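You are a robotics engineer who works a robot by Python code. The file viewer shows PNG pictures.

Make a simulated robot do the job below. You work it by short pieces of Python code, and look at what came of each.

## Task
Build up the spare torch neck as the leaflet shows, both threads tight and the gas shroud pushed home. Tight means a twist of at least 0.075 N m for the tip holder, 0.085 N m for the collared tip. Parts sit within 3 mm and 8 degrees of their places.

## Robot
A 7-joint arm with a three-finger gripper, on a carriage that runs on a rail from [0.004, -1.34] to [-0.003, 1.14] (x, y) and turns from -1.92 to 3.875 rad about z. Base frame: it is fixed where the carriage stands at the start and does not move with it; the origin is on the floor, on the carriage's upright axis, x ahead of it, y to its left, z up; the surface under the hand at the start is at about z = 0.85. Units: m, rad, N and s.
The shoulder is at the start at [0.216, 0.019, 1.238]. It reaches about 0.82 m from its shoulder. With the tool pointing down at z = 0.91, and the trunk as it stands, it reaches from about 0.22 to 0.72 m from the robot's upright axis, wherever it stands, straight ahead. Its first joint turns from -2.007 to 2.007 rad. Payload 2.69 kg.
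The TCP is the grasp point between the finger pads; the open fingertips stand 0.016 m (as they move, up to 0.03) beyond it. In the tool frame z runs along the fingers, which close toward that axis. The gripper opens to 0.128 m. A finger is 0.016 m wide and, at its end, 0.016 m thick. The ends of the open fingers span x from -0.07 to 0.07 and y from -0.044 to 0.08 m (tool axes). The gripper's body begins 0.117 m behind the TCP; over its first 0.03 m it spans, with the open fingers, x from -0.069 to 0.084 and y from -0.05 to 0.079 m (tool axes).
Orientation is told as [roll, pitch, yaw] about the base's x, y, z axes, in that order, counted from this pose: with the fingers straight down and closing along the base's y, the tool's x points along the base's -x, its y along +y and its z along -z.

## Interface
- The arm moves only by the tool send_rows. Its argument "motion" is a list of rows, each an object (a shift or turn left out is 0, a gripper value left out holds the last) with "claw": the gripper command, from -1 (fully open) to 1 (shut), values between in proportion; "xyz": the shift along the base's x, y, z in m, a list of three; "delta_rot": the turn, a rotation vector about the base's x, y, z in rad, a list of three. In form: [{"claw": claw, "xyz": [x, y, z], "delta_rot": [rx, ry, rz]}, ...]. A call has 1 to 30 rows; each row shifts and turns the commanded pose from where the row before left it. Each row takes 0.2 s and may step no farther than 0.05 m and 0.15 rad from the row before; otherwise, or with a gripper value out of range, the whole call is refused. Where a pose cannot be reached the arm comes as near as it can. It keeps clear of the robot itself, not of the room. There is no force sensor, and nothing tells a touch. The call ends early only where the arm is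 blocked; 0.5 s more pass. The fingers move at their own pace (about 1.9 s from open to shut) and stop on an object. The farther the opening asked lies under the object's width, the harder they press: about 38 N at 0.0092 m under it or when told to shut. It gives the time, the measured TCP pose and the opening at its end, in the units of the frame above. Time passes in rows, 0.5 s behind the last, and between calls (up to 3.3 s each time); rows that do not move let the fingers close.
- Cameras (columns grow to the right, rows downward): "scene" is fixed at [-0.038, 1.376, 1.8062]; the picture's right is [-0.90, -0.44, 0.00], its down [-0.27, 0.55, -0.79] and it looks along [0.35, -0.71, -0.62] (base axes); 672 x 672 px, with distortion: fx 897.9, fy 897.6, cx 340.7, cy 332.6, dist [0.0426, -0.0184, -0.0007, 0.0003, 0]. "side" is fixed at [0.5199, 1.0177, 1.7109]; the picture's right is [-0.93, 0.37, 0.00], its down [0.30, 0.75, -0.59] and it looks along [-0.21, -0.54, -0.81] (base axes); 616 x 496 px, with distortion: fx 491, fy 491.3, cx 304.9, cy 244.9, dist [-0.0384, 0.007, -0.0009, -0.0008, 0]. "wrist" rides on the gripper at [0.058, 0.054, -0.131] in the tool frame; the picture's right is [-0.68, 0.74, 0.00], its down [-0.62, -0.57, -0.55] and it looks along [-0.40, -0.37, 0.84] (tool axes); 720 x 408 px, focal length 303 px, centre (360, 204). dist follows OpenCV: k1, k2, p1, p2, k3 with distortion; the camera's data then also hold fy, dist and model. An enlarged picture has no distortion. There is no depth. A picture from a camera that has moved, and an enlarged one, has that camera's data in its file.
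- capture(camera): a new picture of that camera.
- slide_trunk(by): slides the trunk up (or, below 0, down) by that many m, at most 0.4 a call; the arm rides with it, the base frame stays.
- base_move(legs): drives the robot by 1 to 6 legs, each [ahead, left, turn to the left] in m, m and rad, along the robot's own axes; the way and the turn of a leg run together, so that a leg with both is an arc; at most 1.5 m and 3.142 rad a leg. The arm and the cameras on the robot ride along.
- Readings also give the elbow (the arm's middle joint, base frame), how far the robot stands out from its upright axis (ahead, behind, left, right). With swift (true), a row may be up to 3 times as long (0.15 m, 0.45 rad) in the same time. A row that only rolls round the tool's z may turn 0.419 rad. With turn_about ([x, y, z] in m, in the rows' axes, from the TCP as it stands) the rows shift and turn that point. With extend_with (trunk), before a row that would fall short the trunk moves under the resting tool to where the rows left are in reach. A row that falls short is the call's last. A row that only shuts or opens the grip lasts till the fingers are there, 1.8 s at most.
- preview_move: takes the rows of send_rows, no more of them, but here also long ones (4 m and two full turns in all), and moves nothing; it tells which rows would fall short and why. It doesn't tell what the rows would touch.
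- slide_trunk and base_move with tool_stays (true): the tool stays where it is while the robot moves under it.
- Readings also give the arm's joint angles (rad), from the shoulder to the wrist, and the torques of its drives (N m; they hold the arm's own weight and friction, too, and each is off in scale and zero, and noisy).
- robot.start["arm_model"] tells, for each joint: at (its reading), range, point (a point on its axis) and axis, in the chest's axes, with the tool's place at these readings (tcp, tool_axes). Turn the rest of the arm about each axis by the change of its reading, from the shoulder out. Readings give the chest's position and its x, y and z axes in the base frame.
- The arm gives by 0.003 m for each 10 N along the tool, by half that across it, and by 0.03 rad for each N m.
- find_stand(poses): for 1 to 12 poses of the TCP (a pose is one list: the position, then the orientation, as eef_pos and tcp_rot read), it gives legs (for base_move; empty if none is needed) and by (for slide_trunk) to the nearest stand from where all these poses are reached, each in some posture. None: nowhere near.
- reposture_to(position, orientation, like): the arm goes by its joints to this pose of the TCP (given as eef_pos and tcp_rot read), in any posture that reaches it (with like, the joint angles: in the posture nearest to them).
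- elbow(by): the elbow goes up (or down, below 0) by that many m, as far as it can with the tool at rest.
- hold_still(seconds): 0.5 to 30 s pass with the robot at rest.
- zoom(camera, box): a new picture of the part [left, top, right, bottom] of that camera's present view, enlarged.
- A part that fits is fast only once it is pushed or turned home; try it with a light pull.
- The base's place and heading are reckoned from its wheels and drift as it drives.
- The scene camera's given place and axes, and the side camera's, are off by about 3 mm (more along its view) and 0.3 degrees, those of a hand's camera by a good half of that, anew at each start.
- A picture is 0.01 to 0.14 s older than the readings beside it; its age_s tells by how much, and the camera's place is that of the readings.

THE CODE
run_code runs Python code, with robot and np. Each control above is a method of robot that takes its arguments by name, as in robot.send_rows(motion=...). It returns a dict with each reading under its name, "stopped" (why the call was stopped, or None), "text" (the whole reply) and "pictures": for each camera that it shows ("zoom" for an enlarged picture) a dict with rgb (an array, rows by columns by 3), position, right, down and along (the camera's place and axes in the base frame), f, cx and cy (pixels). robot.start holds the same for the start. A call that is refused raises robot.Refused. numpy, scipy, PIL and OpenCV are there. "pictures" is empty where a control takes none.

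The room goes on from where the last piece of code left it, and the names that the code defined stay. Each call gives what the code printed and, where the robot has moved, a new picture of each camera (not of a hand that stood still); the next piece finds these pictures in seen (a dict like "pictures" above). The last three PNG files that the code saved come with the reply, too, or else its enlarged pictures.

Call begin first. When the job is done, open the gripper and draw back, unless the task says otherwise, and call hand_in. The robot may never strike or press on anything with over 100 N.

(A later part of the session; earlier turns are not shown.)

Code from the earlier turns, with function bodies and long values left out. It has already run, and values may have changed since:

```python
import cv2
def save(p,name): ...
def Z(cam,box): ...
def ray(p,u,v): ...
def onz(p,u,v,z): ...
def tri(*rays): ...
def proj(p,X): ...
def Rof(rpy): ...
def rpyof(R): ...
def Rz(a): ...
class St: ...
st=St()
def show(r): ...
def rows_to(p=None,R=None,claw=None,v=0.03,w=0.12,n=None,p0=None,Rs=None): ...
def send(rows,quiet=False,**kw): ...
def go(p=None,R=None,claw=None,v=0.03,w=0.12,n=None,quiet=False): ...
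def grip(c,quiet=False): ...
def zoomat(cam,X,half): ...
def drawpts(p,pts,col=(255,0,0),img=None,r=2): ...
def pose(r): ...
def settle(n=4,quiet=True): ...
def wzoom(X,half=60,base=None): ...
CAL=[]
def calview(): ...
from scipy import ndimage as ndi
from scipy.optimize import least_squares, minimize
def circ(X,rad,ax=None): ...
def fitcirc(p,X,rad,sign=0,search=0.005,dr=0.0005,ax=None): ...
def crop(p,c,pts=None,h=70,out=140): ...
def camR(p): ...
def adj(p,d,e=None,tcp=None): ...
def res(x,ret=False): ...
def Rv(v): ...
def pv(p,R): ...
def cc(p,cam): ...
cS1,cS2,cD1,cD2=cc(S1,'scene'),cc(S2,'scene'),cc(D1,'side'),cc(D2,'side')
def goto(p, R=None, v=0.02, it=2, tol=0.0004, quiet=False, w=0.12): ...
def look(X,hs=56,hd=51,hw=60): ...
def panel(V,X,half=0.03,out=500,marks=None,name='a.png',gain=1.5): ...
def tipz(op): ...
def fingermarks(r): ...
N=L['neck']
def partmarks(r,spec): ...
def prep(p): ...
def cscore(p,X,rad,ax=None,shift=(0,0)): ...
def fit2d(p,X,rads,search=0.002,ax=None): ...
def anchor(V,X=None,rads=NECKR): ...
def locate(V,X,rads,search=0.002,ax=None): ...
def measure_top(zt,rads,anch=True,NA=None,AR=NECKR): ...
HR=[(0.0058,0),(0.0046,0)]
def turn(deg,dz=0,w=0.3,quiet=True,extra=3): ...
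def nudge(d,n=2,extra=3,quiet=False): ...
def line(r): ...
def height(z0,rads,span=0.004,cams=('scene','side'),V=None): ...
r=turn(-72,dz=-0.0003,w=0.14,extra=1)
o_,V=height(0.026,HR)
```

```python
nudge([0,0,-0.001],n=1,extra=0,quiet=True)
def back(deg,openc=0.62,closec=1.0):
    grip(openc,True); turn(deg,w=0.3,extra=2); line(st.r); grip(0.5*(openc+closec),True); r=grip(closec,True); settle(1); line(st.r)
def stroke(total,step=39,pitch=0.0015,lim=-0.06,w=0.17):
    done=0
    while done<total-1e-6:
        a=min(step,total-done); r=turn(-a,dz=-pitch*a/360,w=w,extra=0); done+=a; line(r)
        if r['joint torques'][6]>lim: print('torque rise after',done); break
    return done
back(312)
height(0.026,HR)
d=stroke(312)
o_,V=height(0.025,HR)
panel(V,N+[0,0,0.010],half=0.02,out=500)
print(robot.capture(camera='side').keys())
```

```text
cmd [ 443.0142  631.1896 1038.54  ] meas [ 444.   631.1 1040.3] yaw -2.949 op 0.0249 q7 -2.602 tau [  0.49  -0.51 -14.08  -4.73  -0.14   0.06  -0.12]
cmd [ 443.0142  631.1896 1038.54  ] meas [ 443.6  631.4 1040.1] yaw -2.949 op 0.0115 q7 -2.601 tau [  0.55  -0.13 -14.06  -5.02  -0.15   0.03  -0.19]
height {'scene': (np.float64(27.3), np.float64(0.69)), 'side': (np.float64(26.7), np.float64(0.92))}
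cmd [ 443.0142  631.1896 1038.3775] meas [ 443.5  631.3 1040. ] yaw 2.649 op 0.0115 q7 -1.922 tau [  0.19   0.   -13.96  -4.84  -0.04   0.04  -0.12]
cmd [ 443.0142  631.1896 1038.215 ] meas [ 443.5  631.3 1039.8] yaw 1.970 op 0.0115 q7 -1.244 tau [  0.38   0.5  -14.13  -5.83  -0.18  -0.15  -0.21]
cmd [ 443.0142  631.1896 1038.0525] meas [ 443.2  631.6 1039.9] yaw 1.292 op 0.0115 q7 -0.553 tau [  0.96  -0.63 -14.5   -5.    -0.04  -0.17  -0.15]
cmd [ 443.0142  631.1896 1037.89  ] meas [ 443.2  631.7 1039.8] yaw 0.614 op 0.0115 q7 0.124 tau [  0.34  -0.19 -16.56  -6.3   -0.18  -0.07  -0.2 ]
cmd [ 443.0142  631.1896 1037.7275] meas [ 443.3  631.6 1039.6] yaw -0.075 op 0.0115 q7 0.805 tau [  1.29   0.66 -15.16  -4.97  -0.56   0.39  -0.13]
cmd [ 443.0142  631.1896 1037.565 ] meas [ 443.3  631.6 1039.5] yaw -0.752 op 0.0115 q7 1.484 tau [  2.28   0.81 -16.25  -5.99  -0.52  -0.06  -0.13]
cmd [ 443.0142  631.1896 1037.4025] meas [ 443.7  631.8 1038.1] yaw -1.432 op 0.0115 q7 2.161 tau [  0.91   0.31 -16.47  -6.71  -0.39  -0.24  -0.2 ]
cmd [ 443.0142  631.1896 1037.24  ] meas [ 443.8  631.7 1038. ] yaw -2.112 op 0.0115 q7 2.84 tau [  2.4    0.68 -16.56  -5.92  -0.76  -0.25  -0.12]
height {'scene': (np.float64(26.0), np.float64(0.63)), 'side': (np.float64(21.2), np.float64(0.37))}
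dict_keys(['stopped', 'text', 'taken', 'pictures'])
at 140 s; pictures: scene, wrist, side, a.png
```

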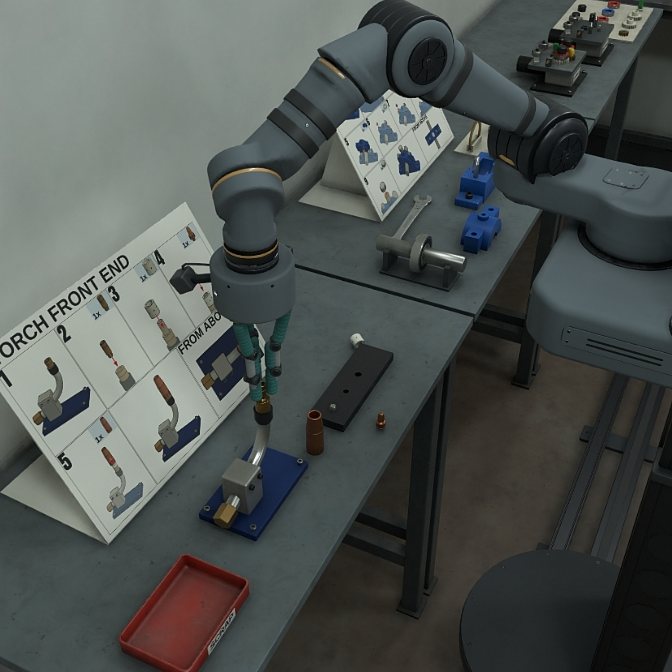

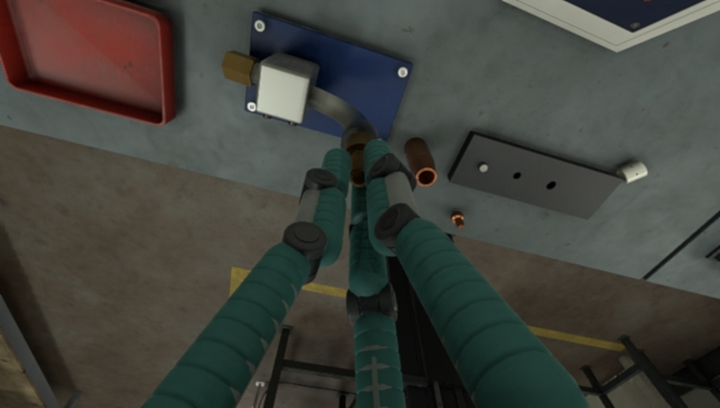

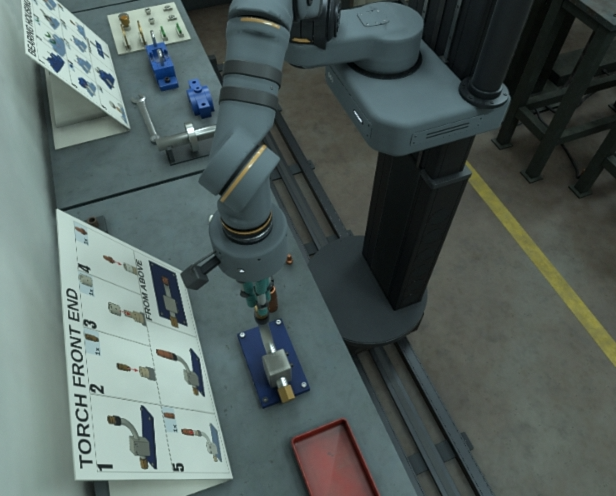

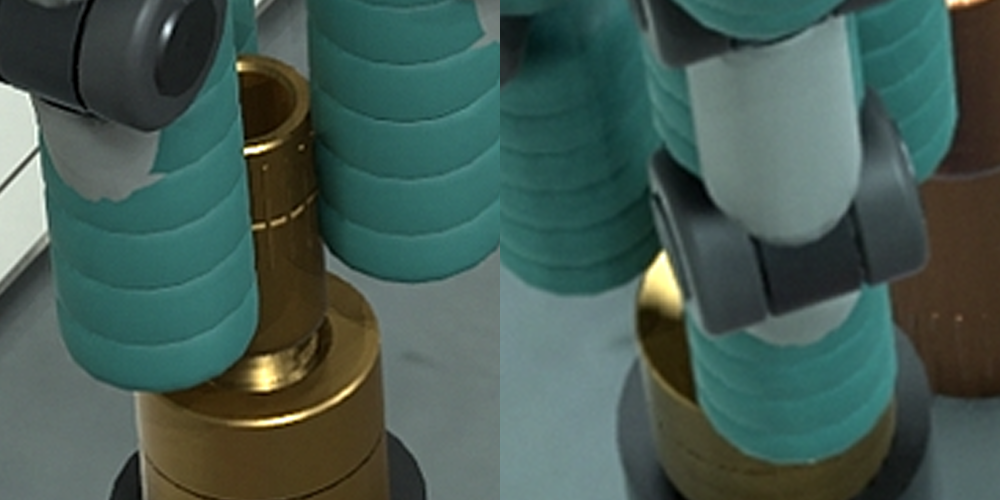

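```python
for k in range(2):
    back(312)
    height(0.024,HR)
    d=stroke(312,pitch=0.0017)
    if d<312: break
o_,V=height(0.023,HR)
panel(V,N+[0,0,0.010],half=0.02,out=500)
```

```text
cmd [ 443.0142  631.1896 1037.24  ] meas [ 444.1  631.5 1039.1] yaw -2.946 op 0.0247 q7 -2.609 tau [  0.92  -0.66 -13.63  -4.7   -0.04  -0.02  -0.12]
cmd [ 443.0142  631.1896 1037.24  ] meas [ 443.8  631.4 1038.9] yaw -2.947 op 0.0114 q7 -2.609 tau [  0.62  -0.1  -13.93  -4.86  -0.14   0.04  -0.15]
height {'scene': (np.float64(26.0), np.float64(0.64)), 'side': (np.float64(25.5), np.float64(0.98))}
cmd [ 443.0142  631.1896 1037.0558] meas [ 443.8  631.3 1038.7] yaw 2.656 op 0.0114 q7 -1.929 tau [  0.59  -0.41 -14.1   -4.85  -0.07  -0.09  -0.15]
cmd [ 443.0142  631.1896 1036.8717] meas [ 443.8  631.2 1038.5] yaw 1.971 op 0.0114 q7 -1.243 tau [  0.46  -0.24 -14.09  -4.59  -0.02   0.01  -0.15]
cmd [ 443.0142  631.1896 1036.6875] meas [ 443.7  631.2 1038.4] yaw 1.290 op 0.0114 q7 -0.557 tau [  0.58  -0.09 -15.13  -5.82  -0.13  -0.11  -0.23]
cmd [ 443.0142  631.1896 1036.5033] meas [ 443.6  631.3 1038.2] yaw 0.610 op 0.0114 q7 0.124 tau [  0.32   0.37 -16.71  -6.88  -0.2   -0.25  -0.14]
cmd [ 443.0142  631.1896 1036.3192] meas [ 442.7  630.7 1039.1] yaw -0.071 op 0.0114 q7 0.806 tau [  0.11  -0.11 -15.83  -6.53  -0.18  -0.33  -0.13]
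cmd [ 443.0142  631.1896 1036.135 ] meas [ 442.7  630.7 1039. ] yaw -0.750 op 0.0114 q7 1.484 tau [  0.33  -0.72 -16.04  -5.98   0.05   0.14  -0.24]
cmd [ 443.0142  631.1896 1035.9508] meas [ 442.8  630.8 1038.8] yaw -1.429 op 0.0114 q7 2.162 tau [  0.48  -0.23 -17.77  -7.05  -0.2   -0.22  -0.22]
cmd [ 443.0142  631.1896 1035.7667] meas [ 442.9  630.8 1038.7] yaw -2.114 op 0.0114 q7 2.845 tau [  0.36   0.31 -18.29  -8.22  -0.27  -0.44  -0.15]
cmd [ 443.0142  631.1896 1035.7667] meas [ 443.2  630.4 1039. ] yaw -2.948 op 0.0248 q7 -2.601 tau [  0.47  -0.55 -14.13  -4.87  -0.19   0.04  -0.13]
cmd [ 443.0142  631.1896 1035.7667] meas [ 442.9  630.7 1038.9] yaw -2.949 op 0.0119 q7 -2.599 tau [  0.84  -0.19 -14.04  -4.77  -0.15   0.04  -0.17]
height {'scene': (np.float64(24.7), np.float64(0.64)), 'side': (np.float64(24.1), np.float64(0.95))}
cmd [ 443.0142  631.1896 1035.5825] meas [ 442.9  630.7 1038.7] yaw 2.649 op 0.0119 q7 -1.915 tau [  0.44   0.11 -18.83  -7.58  -0.3   -0.16  -0.22]
cmd [ 443.0142  631.1896 1035.3983] meas [ 442.8  630.6 1038.6] yaw 1.973 op 0.0116 q7 -1.234 tau [  1.72   0.52 -17.84  -7.54  -0.39  -0.43  -0.2 ]
cmd [ 443.0142  631.1896 1035.2142] meas [ 443.4  633.3 1038.3] yaw 1.291 op 0.012 q7 -0.552 tau [  1.88   0.59 -17.65  -7.28  -0.48  -0.34  -0.16]
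cmd [ 443.0142  631.1896 1035.03  ] meas [ 443.4  633.3 1038.2] yaw 0.604 op 0.012 q7 0.138 tau [  1.26  -0.07 -18.97  -7.92  -0.4   -0.46  -0.15]
cmd [ 443.0142  631.1896 1034.8458] meas [ 443.4  633.4 1038.1] yaw -0.072 op 0.012 q7 0.808 tau [  0.95   0.16 -19.34  -8.25  -0.39  -0.68  -0.12]
cmd [ 443.0142  631.1896 1034.6617] meas [ 443.3  633.4 1038.1] yaw -0.755 op 0.0116 q7 1.496 tau [  1.02   1.28 -19.09  -8.58  -0.62  -0.36  -0.11]
cmd [ 443.0142  631.1896 1034.4775] meas [ 443.4  633.3 1038. ] yaw -1.434 op 0.0116 q7 2.171 tau [  1.94   0.74 -19.47  -8.16  -0.66  -0.53  -0.16]
cmd [ 443.0142  631.1896 1034.2933] meas [ 443.5  633.5 1037.9] yaw -2.109 op 0.0122 q7 2.843 tau [  0.29   0.79 -19.38  -9.09  -0.4   -0.6   -0.1 ]
height {'scene': (np.float64(23.5), np.float64(0.61)), 'side': (np.float64(19.6), np.float64(0.37))}
at 178 s; pictures: scene, wrist, side, a.png
```

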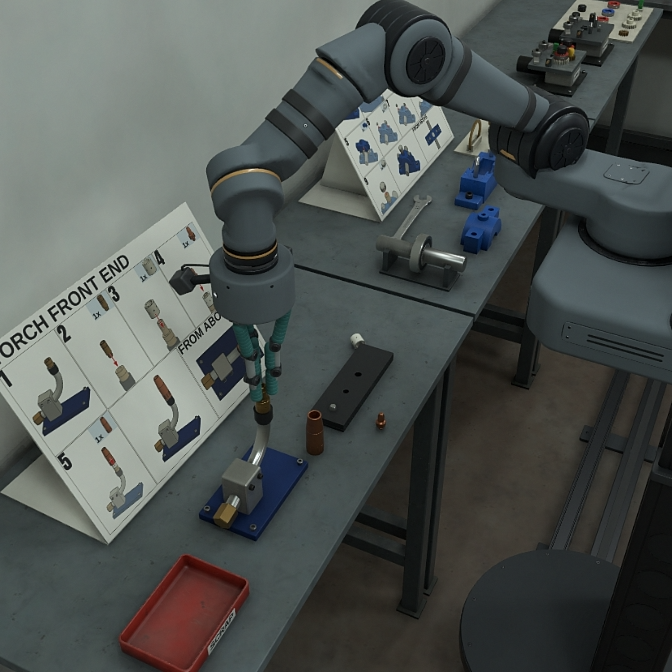

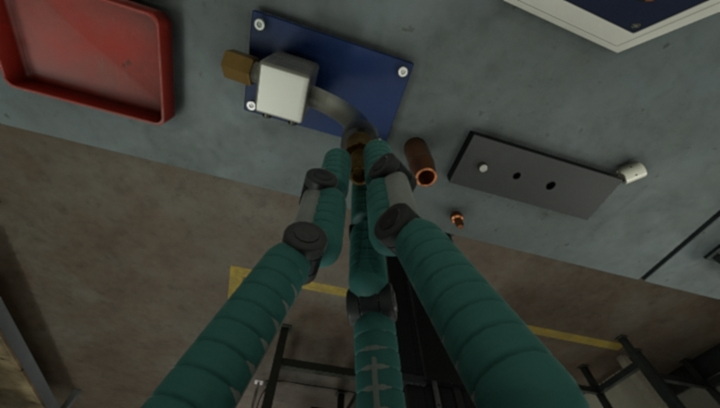

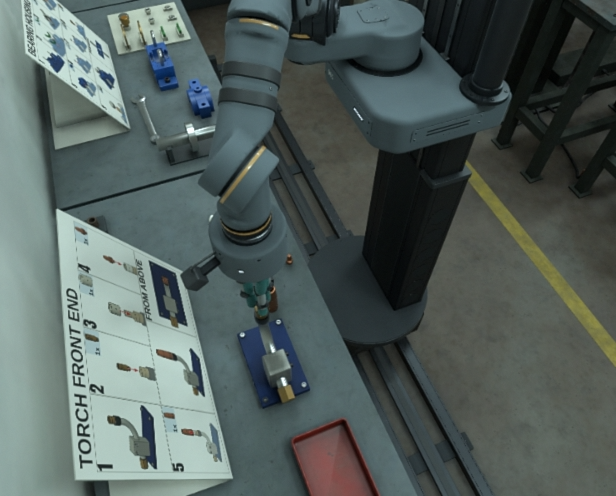

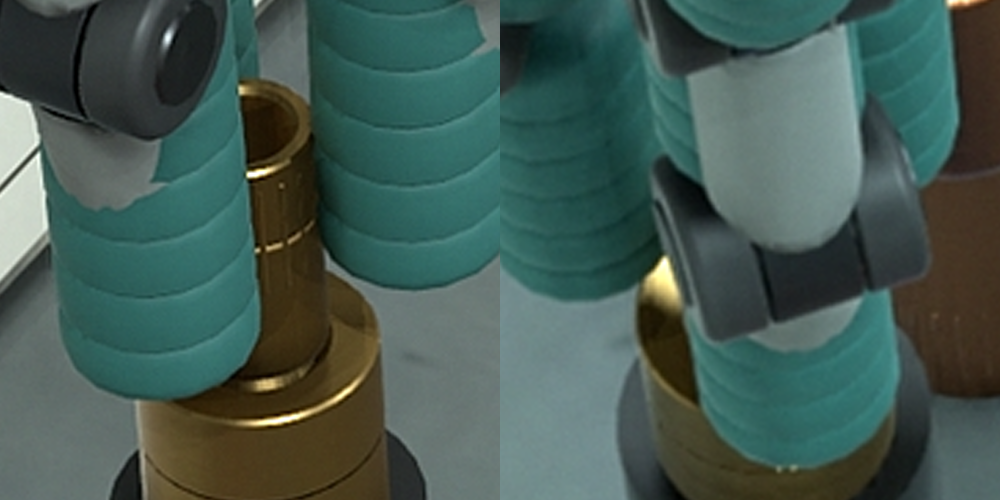

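```python
AM=robot.start['arm_model']
def jac(r,tip=0.02):
    q=np.array(r['joint angles'])-AM['at']; Rr=np.eye(3); t=np.zeros(3); A=[];Pp=[]
    for i in range(7):
        a=np.array(AM['axis'][i]);a=a/np.linalg.norm(a); p=np.array(AM['point'][i])
        A.append(Rr@a);Pp.append(Rr@p+t); Ri=Rv(a*q[i]); t=Rr@(p-Ri@p)+t; Rr=Rr@Ri
    tcp=Rr@(np.array(AM['tcp'])+tip*np.array(AM['tool_axes'][2]))+t
    return np.array([np.concatenate([np.cross(a,tcp-p),a]) for a,p in zip(A,Pp)])
SIG=np.array([0.3,0.3,0.35,0.3,0.06,0.06,0.03])
def force(r):
    # force that the hand puts on the part
    J=jac(r); d=np.array(r['joint torques'])-st.tau0
    return np.linalg.lstsq(J[:6,:3]/SIG[:6,None],d[:6]/SIG[:6],rcond=None)[0]
def tare(n=5):
    st.tau0=np.mean([robot.hold_still(seconds=0.5)['joint torques'] for i in range(n)],0); print('tau0',st.tau0)
def twist(n=8):
    t=[robot.hold_still(seconds=0.5)['joint torques'][6] for i in range(n)]; return np.mean(t)-st.tau0[6],np.std(t)/np.sqrt(n)
st.tau0=np.array([0.6,-0.3,-14.0,-4.85,-0.12,0.04,-0.16])
print(force(st.r))
def line(r): print('cmd',np.round(st.p*1000,1),'meas',np.array(r['eef_pos'])*1000,'yaw %.3f'%r['tcp_rot'][2],'op',r['opening'],'q7',r['joint angles'][6],'F',np.round(force(r),1),'t7 %.2f'%(r['joint torques'][6]-st.tau0[6]),'chest',r['chest position'][2])
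def stroke(total,step=26,pitch=0.0015,lim=0.10,w=0.16,Fz=-2):
    done=0
    while done<total-1e-6:
        F=force(st.r); d=np.clip(-(F-[0,0,Fz])*np.array([0.00003,0.00003,0.0001]),-0.0008,0.0008)
        a=min(step,total-done); n=int(np.ceil(np.radians(a)/w)); d[2]-=pitch*a/360
        st.Rt=Rz(-np.radians(a))@st.Rt
        r=send([{'claw':st.claw,'xyz':(d/n).tolist(),'delta_rot':[0,0,-np.radians(a)/n]}]*n,True); done+=a; line(r)
        if r['joint torques'][6]-st.tau0[6]>lim: print('torque rise after',done); break
    return done
def back(deg,openc=0.62,closec=1.0,dz=0):
    grip(openc,True); turn(deg,dz=dz,w=0.3,extra=3); line(st.r); tare(8); grip(0.5*(openc+closec),True); r=grip(closec,True); settle(1); line(st.r)
back(312,dz=-0.002)
height(0.023,HR)
d=stroke(312)
o_,V=height(0.022,HR)
panel(V,N+[0,0,0.010],half=0.02,out=500)
```

```text
[ 2.2723  1.5519 11.9093]
cmd [ 443.   631.2 1032.3] meas [ 443.6  631.6 1038.3] yaw -2.948 op 0.0249 q7 -2.597 F [-0.1 -0.1 -0.1] t7 0.04 chest 1.2617
tau0 [  0.4387  -0.2787 -13.8687  -4.8513  -0.0975   0.0625  -0.1638]
cmd [ 443.   631.2 1032.3] meas [ 443.6  632.  1038.1] yaw -2.949 op 0.0116 q7 -2.595 F [ 0.  -0.6  0.6] t7 -0.02 chest 1.2617
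height {'scene': (np.float64(23.5), np.float64(0.65)), 'side': (np.float64(22.9), np.float64(0.94))}
cmd [ 443.   631.2 1031.9] meas [ 443.6  632.  1038. ] yaw 2.873 op 0.0116 q7 -2.135 F [-0.1 -0.   0.2] t7 0.03 chest 1.2617
cmd [ 443.   631.2 1031.6] meas [ 443.6  632.1 1037.9] yaw 2.423 op 0.0118 q7 -1.684 F [-0.3 -0.7  0.5] t7 0.03 chest 1.262
cmd [ 443.   631.2 1031.2] meas [ 443.6  632.  1037.8] yaw 1.971 op 0.0118 q7 -1.234 F [-0.4 -0.2 -2.1] t7 0.04 chest 1.2621
cmd [ 443.   631.2 1031.1] meas [ 443.7  632.  1038.1] yaw 1.512 op 0.0118 q7 -0.775 F [-0.4 -0.1 -2.2] t7 0.03 chest 1.262
cmd [ 443.   631.2 1031. ] meas [ 443.7  632.  1038. ] yaw 1.063 op 0.0118 q7 -0.325 F [-0.1  0.  -0.8] t7 0.01 chest 1.262
cmd [ 443.1  631.2 1030.8] meas [ 443.7  631.9 1037.8] yaw 0.609 op 0.0118 q7 0.127 F [ 0.9 -2.4  0.9] t7 0.02 chest 1.2641
cmd [ 443.   631.3 1030.4] meas [ 443.7  632.  1037.7] yaw 0.154 op 0.0122 q7 0.585 F [ 0.4 -0.4 -0.1] t7 0.08 chest 1.2641
cmd [ 443.   631.3 1030.1] meas [ 443.7  632.  1037.6] yaw -0.302 op 0.012 q7 1.04 F [-0.2  0.3 -2.4] t7 0.08 chest 1.2621
cmd [ 443.   631.3 1030.1] meas [ 443.5  632.1 1036.1] yaw -0.750 op 0.012 q7 1.496 F [-0.4 -1.2 -2.2] t7 0.13 chest 1.2621
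torque rise after 234
height {'scene': (np.float64(21.7), np.float64(0.7)), 'side': (np.float64(22.0), np.float64(0.99))}
at 198 s; pictures: scene, wrist, side, a.png
```

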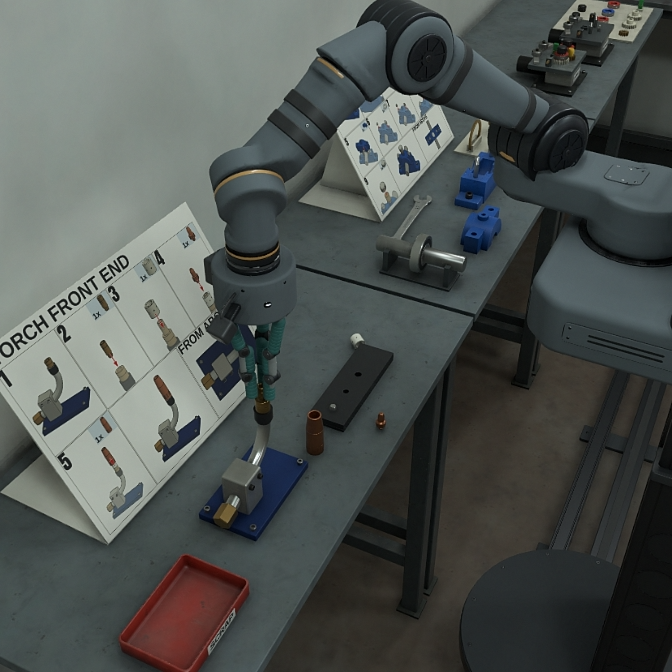

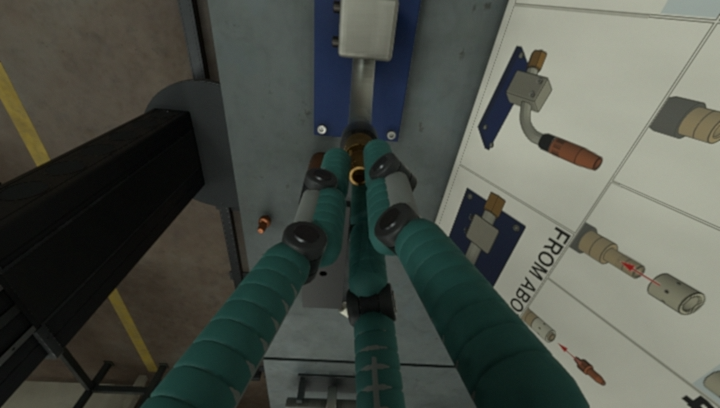

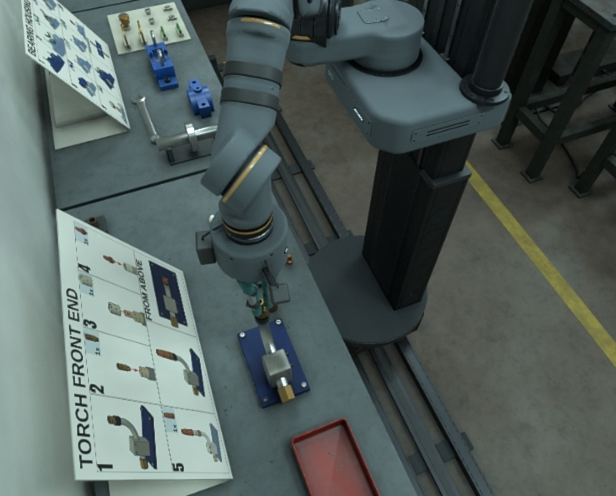

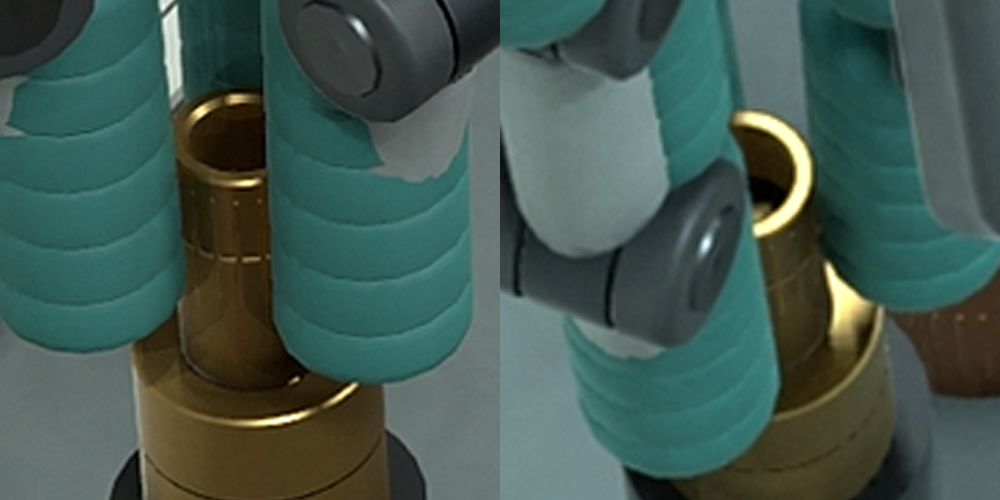

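```python
print('rest',twist(10))
for i in range(7):
    r=turn(-10,w=0.06,extra=0); t=twist(8); line(r); print('   twist',np.round(t,3))
    if t[0]>0.19: break
o_,V=height(0.022,HR)
panel(V,N+[0,0,0.010],half=0.02,out=500)
```

```text
rest (np.float64(0.05374999999999999), np.float64(0.009591663046625438))
cmd [ 443.   631.3 1030.1] meas [ 443.6  632.1 1036. ] yaw -0.927 op 0.012 q7 1.67 F [ 0.4 -1.7 -1.5] t7 0.15 chest 1.2702
   twist [0.068 0.007]
cmd [ 443.   631.3 1030.1] meas [ 443.5  632.1 1036. ] yaw -1.099 op 0.0122 q7 1.847 F [ 0.2 -1.1  0.7] t7 0.13 chest 1.27
   twist [0.066 0.009]
cmd [ 443.   631.3 1030.1] meas [ 443.6  632.1 1036. ] yaw -1.270 op 0.0116 q7 2.014 F [-0.2  0.3  0.8] t7 0.05 chest 1.2701
   twist [-0.052  0.005]
cmd [ 443.   631.3 1030.1] meas [ 443.5  632.2 1036. ] yaw -1.449 op 0.0119 q7 2.196 F [-0.1  0.   1.3] t7 0.16 chest 1.2701
   twist [0.034 0.009]
cmd [ 443.   631.3 1030.1] meas [ 443.5  632.  1036. ] yaw -1.617 op 0.0118 q7 2.36 F [ 0.4 -1.6 -0.7] t7 0.25 chest 1.2701
   twist [0.11  0.008]
cmd [ 443.   631.3 1030.1] meas [ 443.6  632.2 1035.9] yaw -1.792 op 0.012 q7 2.536 F [-0.7 -1.3 -1.3] t7 0.16 chest 1.2701
   twist [0.016 0.006]
cmd [ 443.   631.3 1030.1] meas [ 443.6  632.3 1035.9] yaw -1.974 op 0.0118 q7 2.71 F [-0.6 -0.2  0.6] t7 0.05 chest 1.27
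   twist [-0.034  0.004]
height {'scene': (np.float64(22.6), np.float64(0.51)), 'side': (np.float64(21.8), np.float64(0.63))}
at 238 s; pictures: scene, wrist, side, a.png
```

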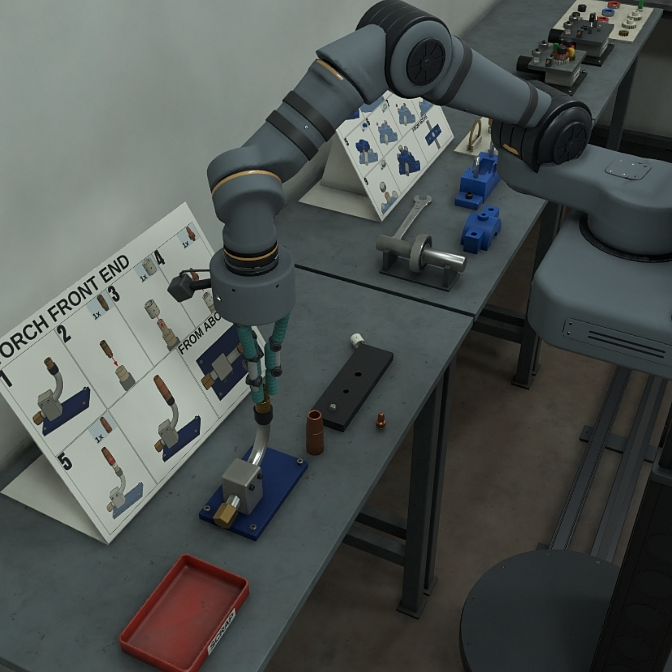

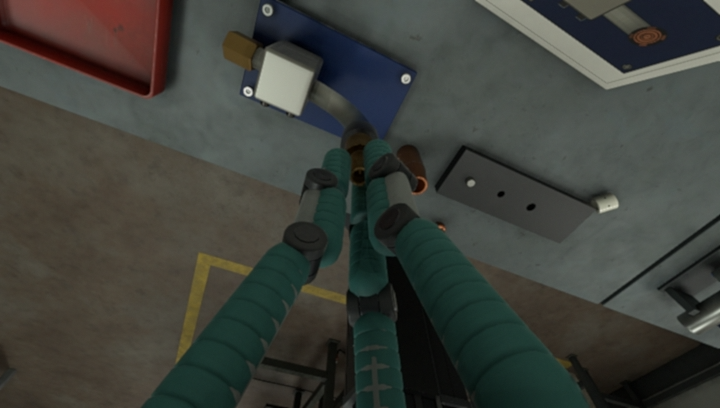

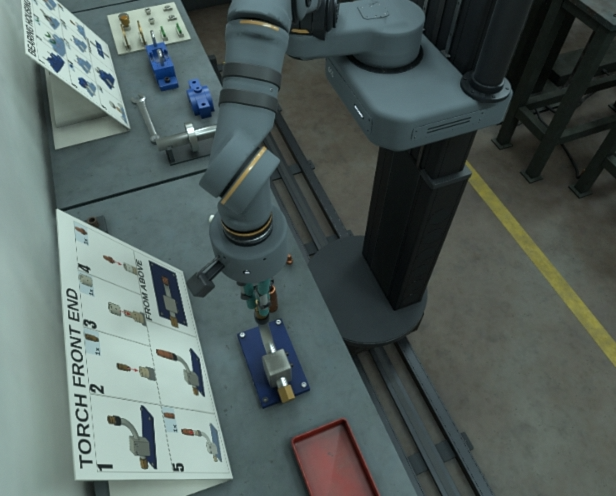

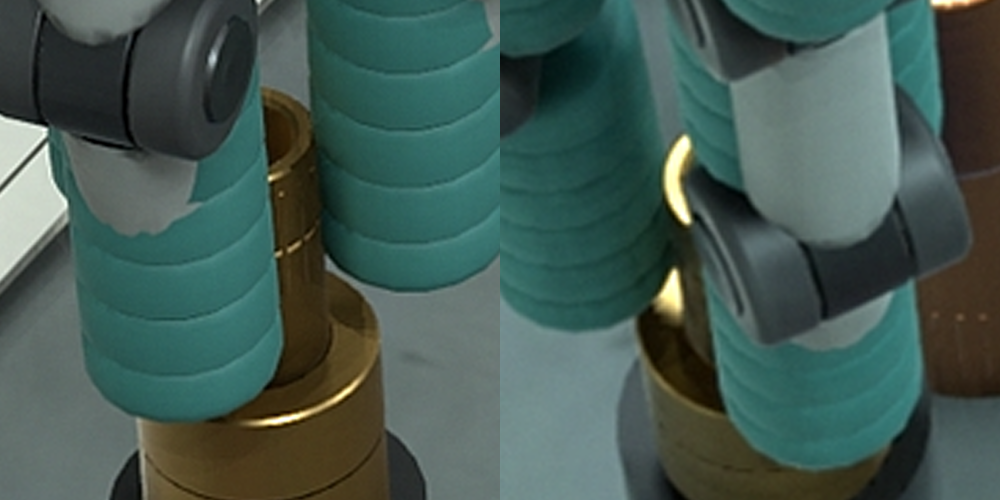

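```python
def yawnow(): return np.degrees(-(st.r['joint angles'][6]+2.601))+191
grip(0.55,True); turn(191-yawnow(),dz=-0.002,w=0.3); line(st.r); tare(8)
REF=look(N+[0,0,0.012]); height(0.022,HR,V={k:REF[k] for k in ('scene','side')})
grip(0.8,True); grip(1,True); settle(1); line(st.r)
ts=[]
for i in range(24):
    F=force(st.r); d=np.clip(-(F-[0,0,-1])*np.array([0.00002,0.00002,0.00006]),-0.0005,0.0005)
    r=send([{'claw':1,'xyz':d.tolist(),'delta_rot':[0,0,-np.radians(5)]}],True); st.Rt=Rz(-np.radians(5))@st.Rt
    ts.append((r['joint torques'][6]-st.tau0[6],r['opening']*1000))
print(np.round(np.array(ts).T,2)); line(r)
grip(0.55,True); turn(191-yawnow(),w=0.3); line(st.r)
NEW=look(N+[0,0,0.012]); height(0.022,HR,V={k:NEW[k] for k in ('scene','side')})
save(np.vstack([panel(W,N+[0,0,0.010],half=0.018,out=500,name=None) for W in (REF,NEW)]),'a.png')
```

```text
cmd [ 443.   631.3 1028.1] meas [ 443.1  631.6 1034.9] yaw -2.942 op 0.0288 q7 -2.595 F [ 0.1 -0.1  0.4] t7 0.04 chest 1.2703
tau0 [  0.4313  -0.3075 -13.9813  -4.765   -0.0912   0.0537  -0.165 ]
height {'scene': (np.float64(22.6), np.float64(1.04)), 'side': (np.float64(22.1), np.float64(1.39))}
cmd [ 443.   631.3 1028.1] meas [ 442.8  631.7 1033.1] yaw -2.944 op 0.0117 q7 -2.594 F [ 0.2 -2.2  0.2] t7 0.00 chest 1.2688
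[[ 0.19  0.26  0.26  0.14  0.12  0.11  0.14  0.1   0.2   0.22  0.09  0.09  0.12  0.16  0.24  0.24  0.16  0.12  0.15  0.14  0.2   0.18  0.15  0.15]
 [11.7  11.7  11.7  11.7  11.7  11.7  11.7  11.7  11.7  11.7  12.2  11.4  11.4  11.4  11.4  11.4  11.4  11.4  11.4  11.9  11.9  11.8  12.2  12.2 ]]
cmd [ 443.4  631.8 1027.4] meas [ 442.7  631.7 1032.8] yaw 1.250 op 0.0122 q7 -0.501 F [ 0.4 -1.4  0.2] t7 0.15 chest 1.2683
cmd [ 443.4  631.8 1027.4] meas [ 442.6  631.5 1032.6] yaw -2.933 op 0.0287 q7 -2.608 F [ 0.  -0.1  0.3] t7 0.02 chest 1.2683
height {'scene': (np.float64(22.6), np.float64(1.03)), 'side': (np.float64(22.1), np.float64(1.39))}
at 264 s; pictures: scene, wrist, side, a.png
```

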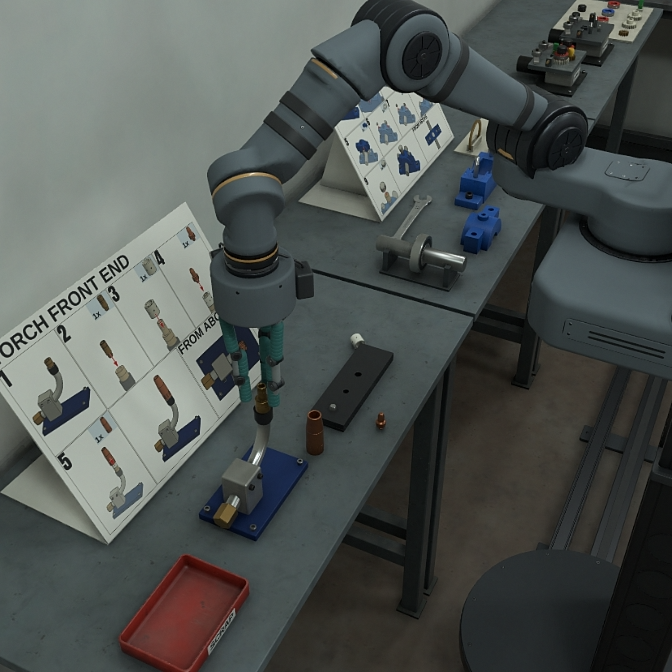

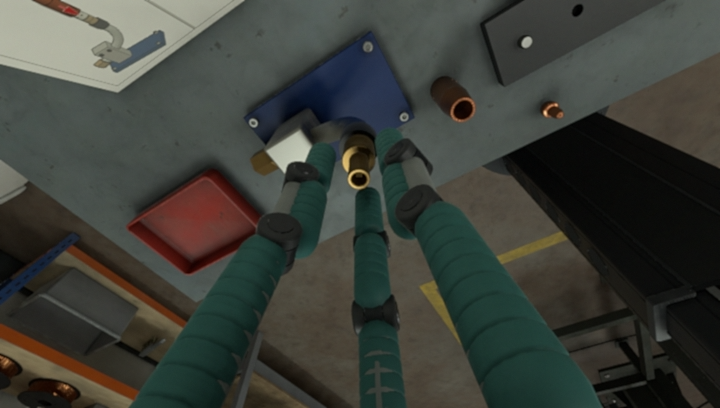

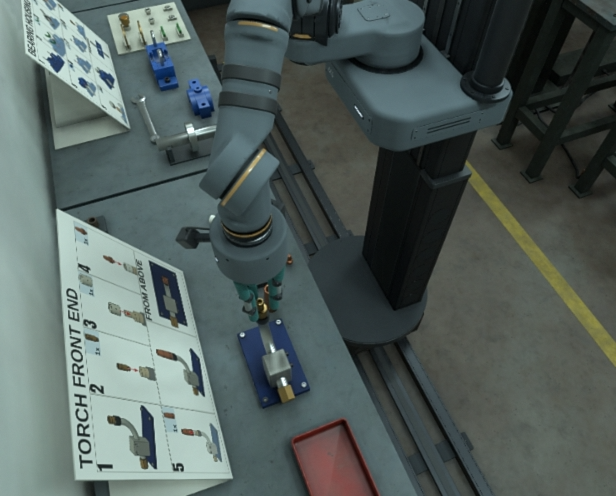

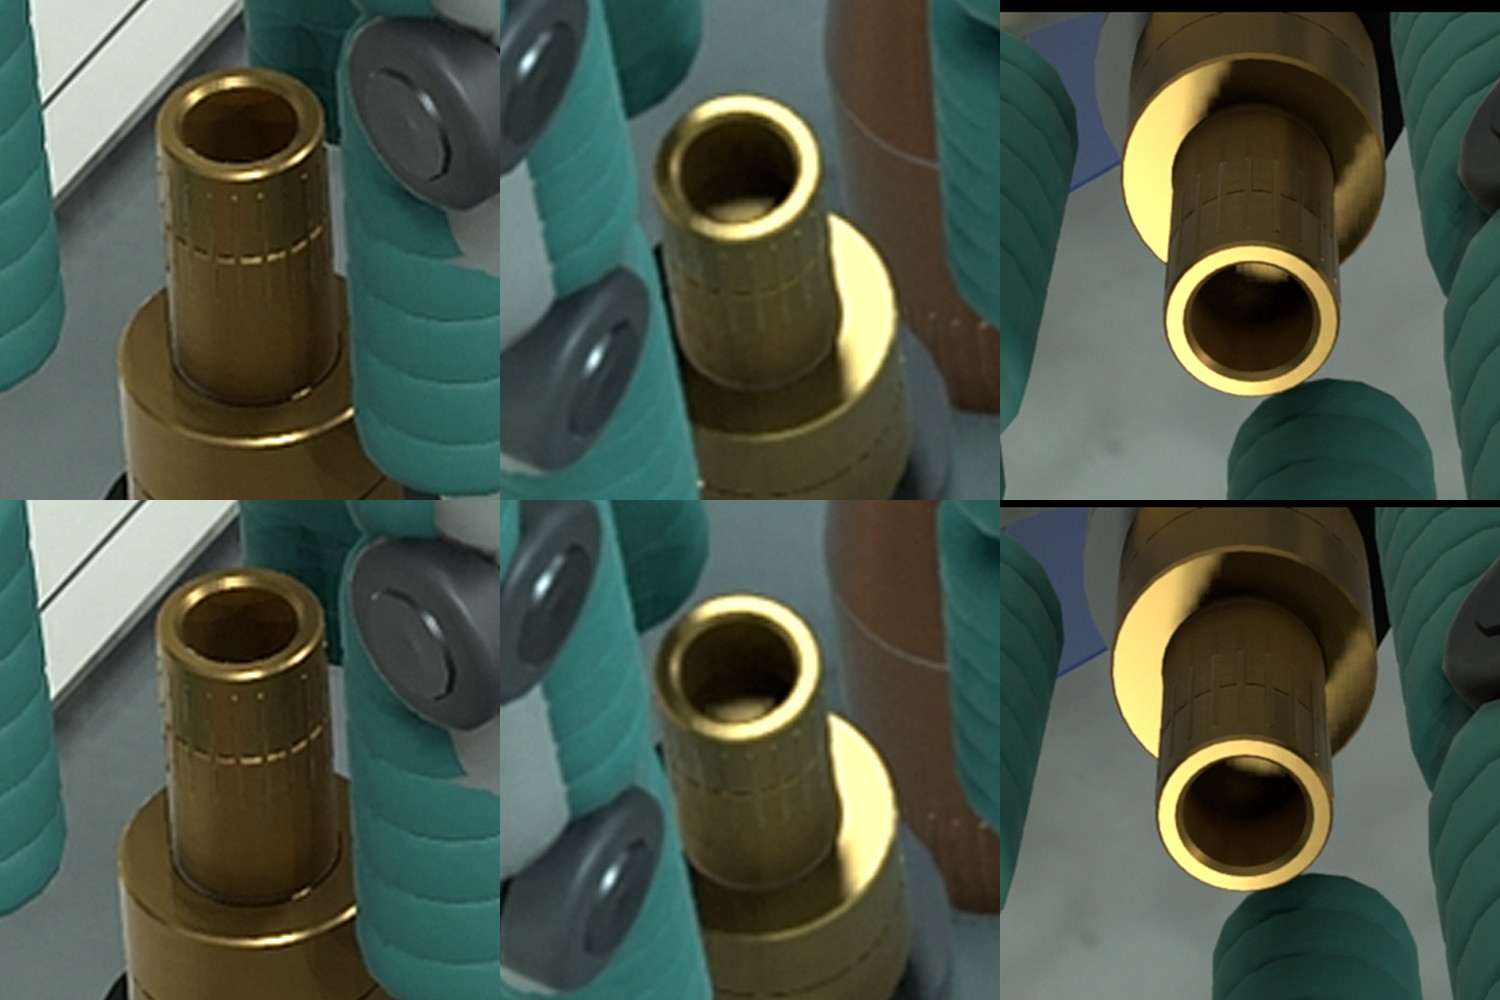

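```python
def resync():
    pm,Rm=pose(st.r); st.p=pm.copy(); st.off=np.zeros(3); st.R=Rm.copy(); st.Roff=np.eye(3)
resync()
go(st.p+[0,0,0.05],v=0.015,quiet=True)
go([0.43,0.50,1.08],Rof([0,0,np.radians(100)]),quiet=True)
go([0.44,0.36,1.04],Rof([0,0,np.radians(30)]),quiet=True)
Dc=np.array([0.4539,0.3094,0.8595])
DV=[]
grip(0.2,True)
for yaw in (90,-10,-90):
    r=goto([Dc[0],Dc[1],0.945],Rof([0,0,np.radians(yaw)]),it=0)
    V=look(Dc); DV.append(V)
V={'a':DV[0]['wrist'],'b':DV[1]['wrist'],'c':DV[2]['wrist']}
im1=panel(V,Dc,half=0.022,out=450,gain=1.2,name=None)
im2=panel({'s':cS2,'d':cD2,'w':cc(CAL[9]['z']['diff'],'wrist')},Dc,half=0.022,out=450,gain=1.2,name=None)
save(np.vstack([im1,im2]),'a.png')
```

```text
t 275.0 pos [0.4539 0.3103 0.9455] rot [-0.002  0.006  1.575] open 0.0508 stop None
   q [ 0.731 -1.218  0.766  2.138 -0.093  0.274 -1.138] tau [  0.41  -0.44 -11.38  -1.75  -0.16   0.05  -0.12]
t 278.7 pos [0.4553 0.3097 0.9464] rot [ 0.     0.002 -0.174] open 0.0508 stop None
   q [ 0.757 -1.239  0.766  2.115 -0.066  0.305  0.562] tau [  0.33  -0.18 -11.2   -2.12  -0.07   0.03  -0.18]
t 281.8 pos [0.4547 0.31   0.9451] rot [ 0.     0.009 -1.568] open 0.0508 stop None
   q [ 0.716 -1.185  0.74   2.157 -0.03   0.276  1.927] tau [  0.86  -0.47 -10.89  -2.11  -0.04  -0.06  -0.17]
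at 282 s; pictures: scene, wrist, side, a.png
```

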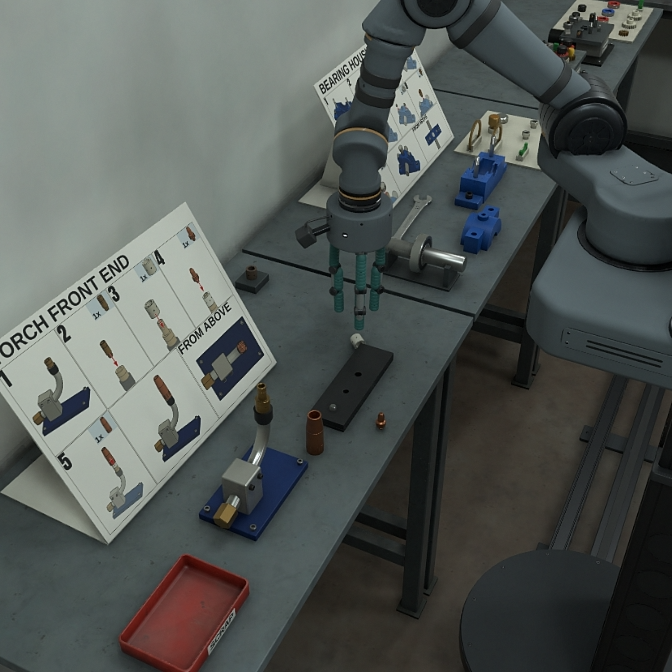

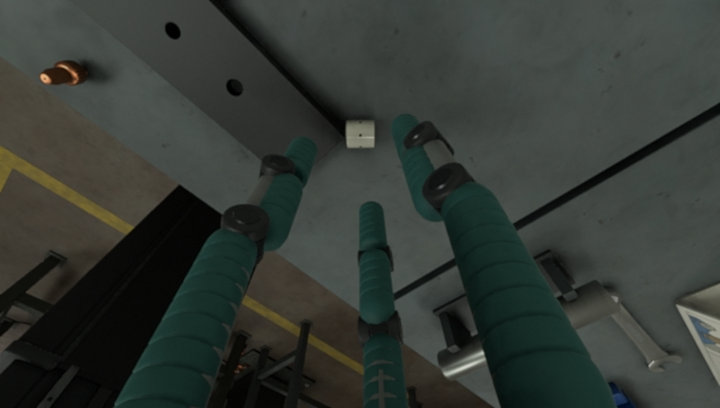

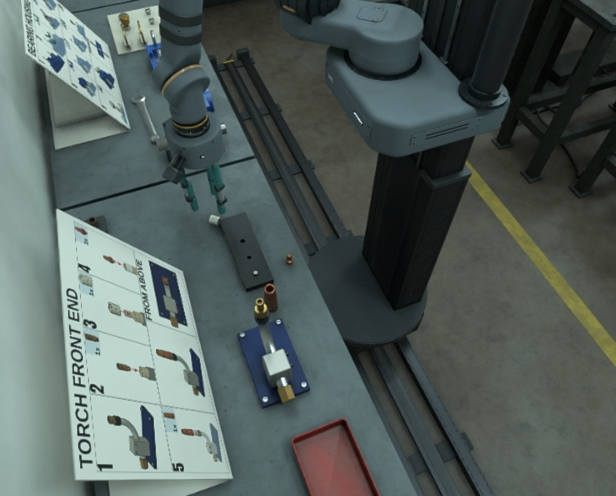

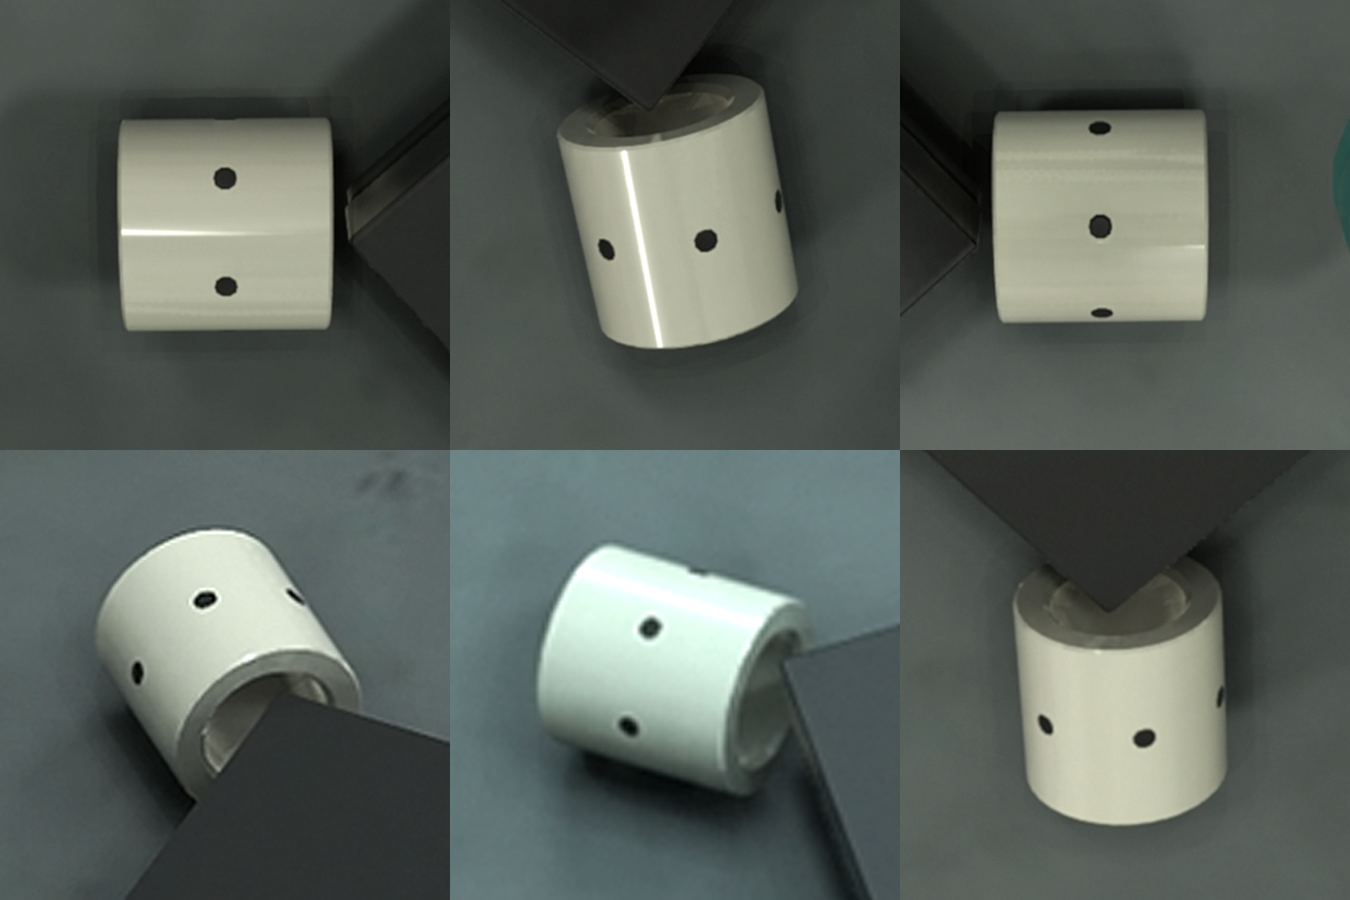

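```python
def whitemask(p,X,thr=None):
    rgb=p['rgb'].astype(float); g=rgb.min(2) ; c=proj(p,X); mm=np.dot(X-p['position'],p['along'])/p['f']
    yy,xx=np.mgrid[:g.shape[0],:g.shape[1]]; near=np.hypot(xx-c[0],yy-c[1])*mm<0.017
    t=cv2.threshold(rgb[...,0][near].astype(np.uint8),0,255,cv2.THRESH_OTSU)[0] if thr is None else thr
    m=(rgb[...,0]>t)&near; l,n=ndi.label(m); m=l==np.argmax(np.bincount(l[m]))
    return ndi.binary_fill_holes(m)
def cylhull(p,C,ax,r_=0.01,l=0.02):
    ax=np.array(ax)/np.linalg.norm(ax)
    q=proj(p,np.vstack([circ(C+ax*l/2,r_,ax),circ(C-ax*l/2,r_,ax)])).astype(np.float32)
    return cv2.convexHull(q)
def contour(m):
    cs=cv2.findContours(m.astype(np.uint8),cv2.RETR_EXTERNAL,cv2.CHAIN_APPROX_NONE)[0]; return max(cs,key=len)[::4,0].astype(float)
VV=[DV[0]['wrist'],DV[2]['wrist'],cS2,cD2,DV[1]['wrist']]
CT=[contour(whitemask(p,Dc)) for p in VV]
def rs(x):
    out=[]
    for p,ct in zip(VV,CT):
        h=cylhull(p,x[:3],[np.cos(x[3]),np.sin(x[3]),0],x[4],x[5]); mm=np.dot(x[:3]-p['position'],p['along'])/p['f']
        out+=[cv2.pointPolygonTest(h,(float(u),float(v)),True)*mm*1000 for u,v in ct]
    return np.array(out)
o=least_squares(rs,[*Dc,np.radians(137.4),0.01,0.02],loss='cauchy',f_scale=0.3,diff_step=None,x_scale=[1e-3]*3+[0.05,1e-3,1e-3],jac=lambda x:np.stack([(rs(x+e)-rs(x-e))/(2*e.sum()) for e in np.diag([5e-5]*3+[3e-3,5e-5,5e-5])],1))
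print(o.x,np.degrees(o.x[3]),np.median(np.abs(o.fun)))
Dc=o.x[:3].copy(); hd=np.array([np.cos(o.x[3]),np.sin(o.x[3]),0]); DR,DL=o.x[4],o.x[5]
ZZ=np.array([0,0,1.])
def Rtilt(h,phi):
    z=np.sin(phi)*h-np.cos(phi)*ZZ; y=np.cos(phi)*h+np.sin(phi)*ZZ; return np.stack([np.cross(y,z),y,z],1)
Rpick=Rtilt(hd,np.radians(45))
pin_t=np.array([0,-(DR+0.008)/0.866/2,0.0291-0.004])
Ppick=Dc-Rpick@pin_t; print(Ppick,rpyof(Rpick))
sc=cc(seen['scene'],'scene'); print('brown',onz(sc,252,280,0.865),'shaft stand',onz(sc,381,272,0.85),onz(sc,455,290,0.85),onz(sc,378,245,0.91),onz(sc,462,264,0.91))
rows=rows_to([0.455,0.31,0.97],Rtilt(hd,0),n=1)+rows_to(Ppick+[0,0,0.06],Rpick,n=1,p0=np.array([0.455,0.31,0.97]),Rs=Rtilt(hd,0))+[{'claw':0.2,'xyz':[0,0,-0.06]}]
print(robot.preview_move(motion=rows)['text'])
```

```text
[0.4541 0.3098 0.8601 2.4201 0.0093 0.0198] 138.66284433058 0.22746993464692036
[0.4621 0.3027 0.8849] [0.7854 0.     0.8493]
brown [0.7014 0.238  0.865 ] shaft stand [0.5091 0.0893 0.85  ] [0.3637 0.0825 0.85  ] [0.5157 0.0925 0.91  ] [0.3554 0.0831 0.91  ]
every row is in reach
at 282 s; pictures: scene, wrist, side
```

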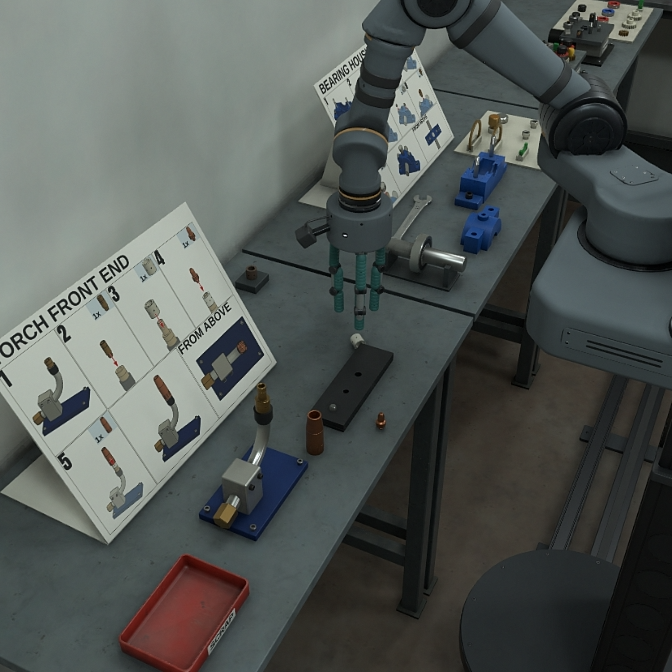

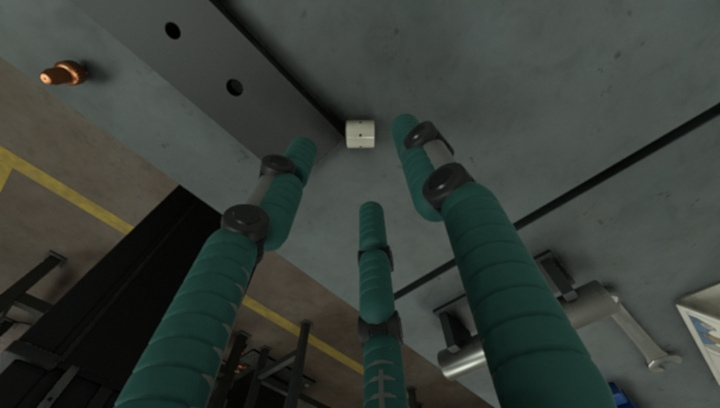

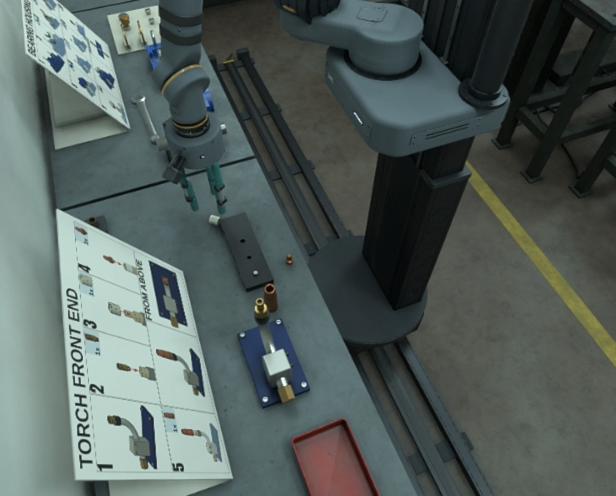

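```python
DR=0.0099; DL=0.020; a_=np.radians(138.2); hd=np.array([np.cos(a_),np.sin(a_),0])
Rpick=Rtilt(hd,np.radians(45))
pin_t=np.array([0,-(DR+0.008)/0.866/2,0.0291-0.004]); Ppick=Dc-Rpick@pin_t
grip(0.49,True)
goto([0.455,0.31,0.96],Rtilt(hd,0),it=0)
goto(Ppick+[0,0,0.06],Rpick,it=0,w=0.08)
r=goto(Ppick+[0,0,0.025],Rpick,it=1,v=0.01)
def diffmarks(C,ax): return np.vstack([circ(C+ax*DL/2,DR,ax)[::3],circ(C-ax*DL/2,DR,ax)[::3]])
V=look(Dc+[0,0,0.015]); panel(V,Dc+[0,0,0.015],half=0.035,out=560,marks=np.vstack([fingermarks(r),diffmarks(Dc,hd)]))
```

```text
t 287.5 pos [0.4564 0.3106 0.9592] rot [0.001 0.006 0.847] open 0.0328 stop None
   q [ 0.714 -1.189  0.696  2.143 -0.096  0.358 -0.459] tau [  0.16  -0.17 -10.73  -2.46  -0.09   0.14  -0.12]
t 290.3 pos [0.4641 0.3025 0.9444] rot [0.786 0.004 0.849] open 0.0328 stop None
   q [ 0.639 -0.63   1.203  1.408  0.091  1.457 -1.628] tau [  0.81  -0.48 -13.77  -2.13   0.45   1.19  -0.17]
t 292.7 pos [0.461  0.3016 0.9101] rot [0.79  0.003 0.839] open 0.0328 stop None
   q [ 0.628 -0.613  1.295  1.368  0.124  1.398 -1.634] tau [  0.1   -0.11 -13.54  -2.23   0.32   1.31  -0.16]
at 293 s; pictures: scene, wrist, side, a.png
```

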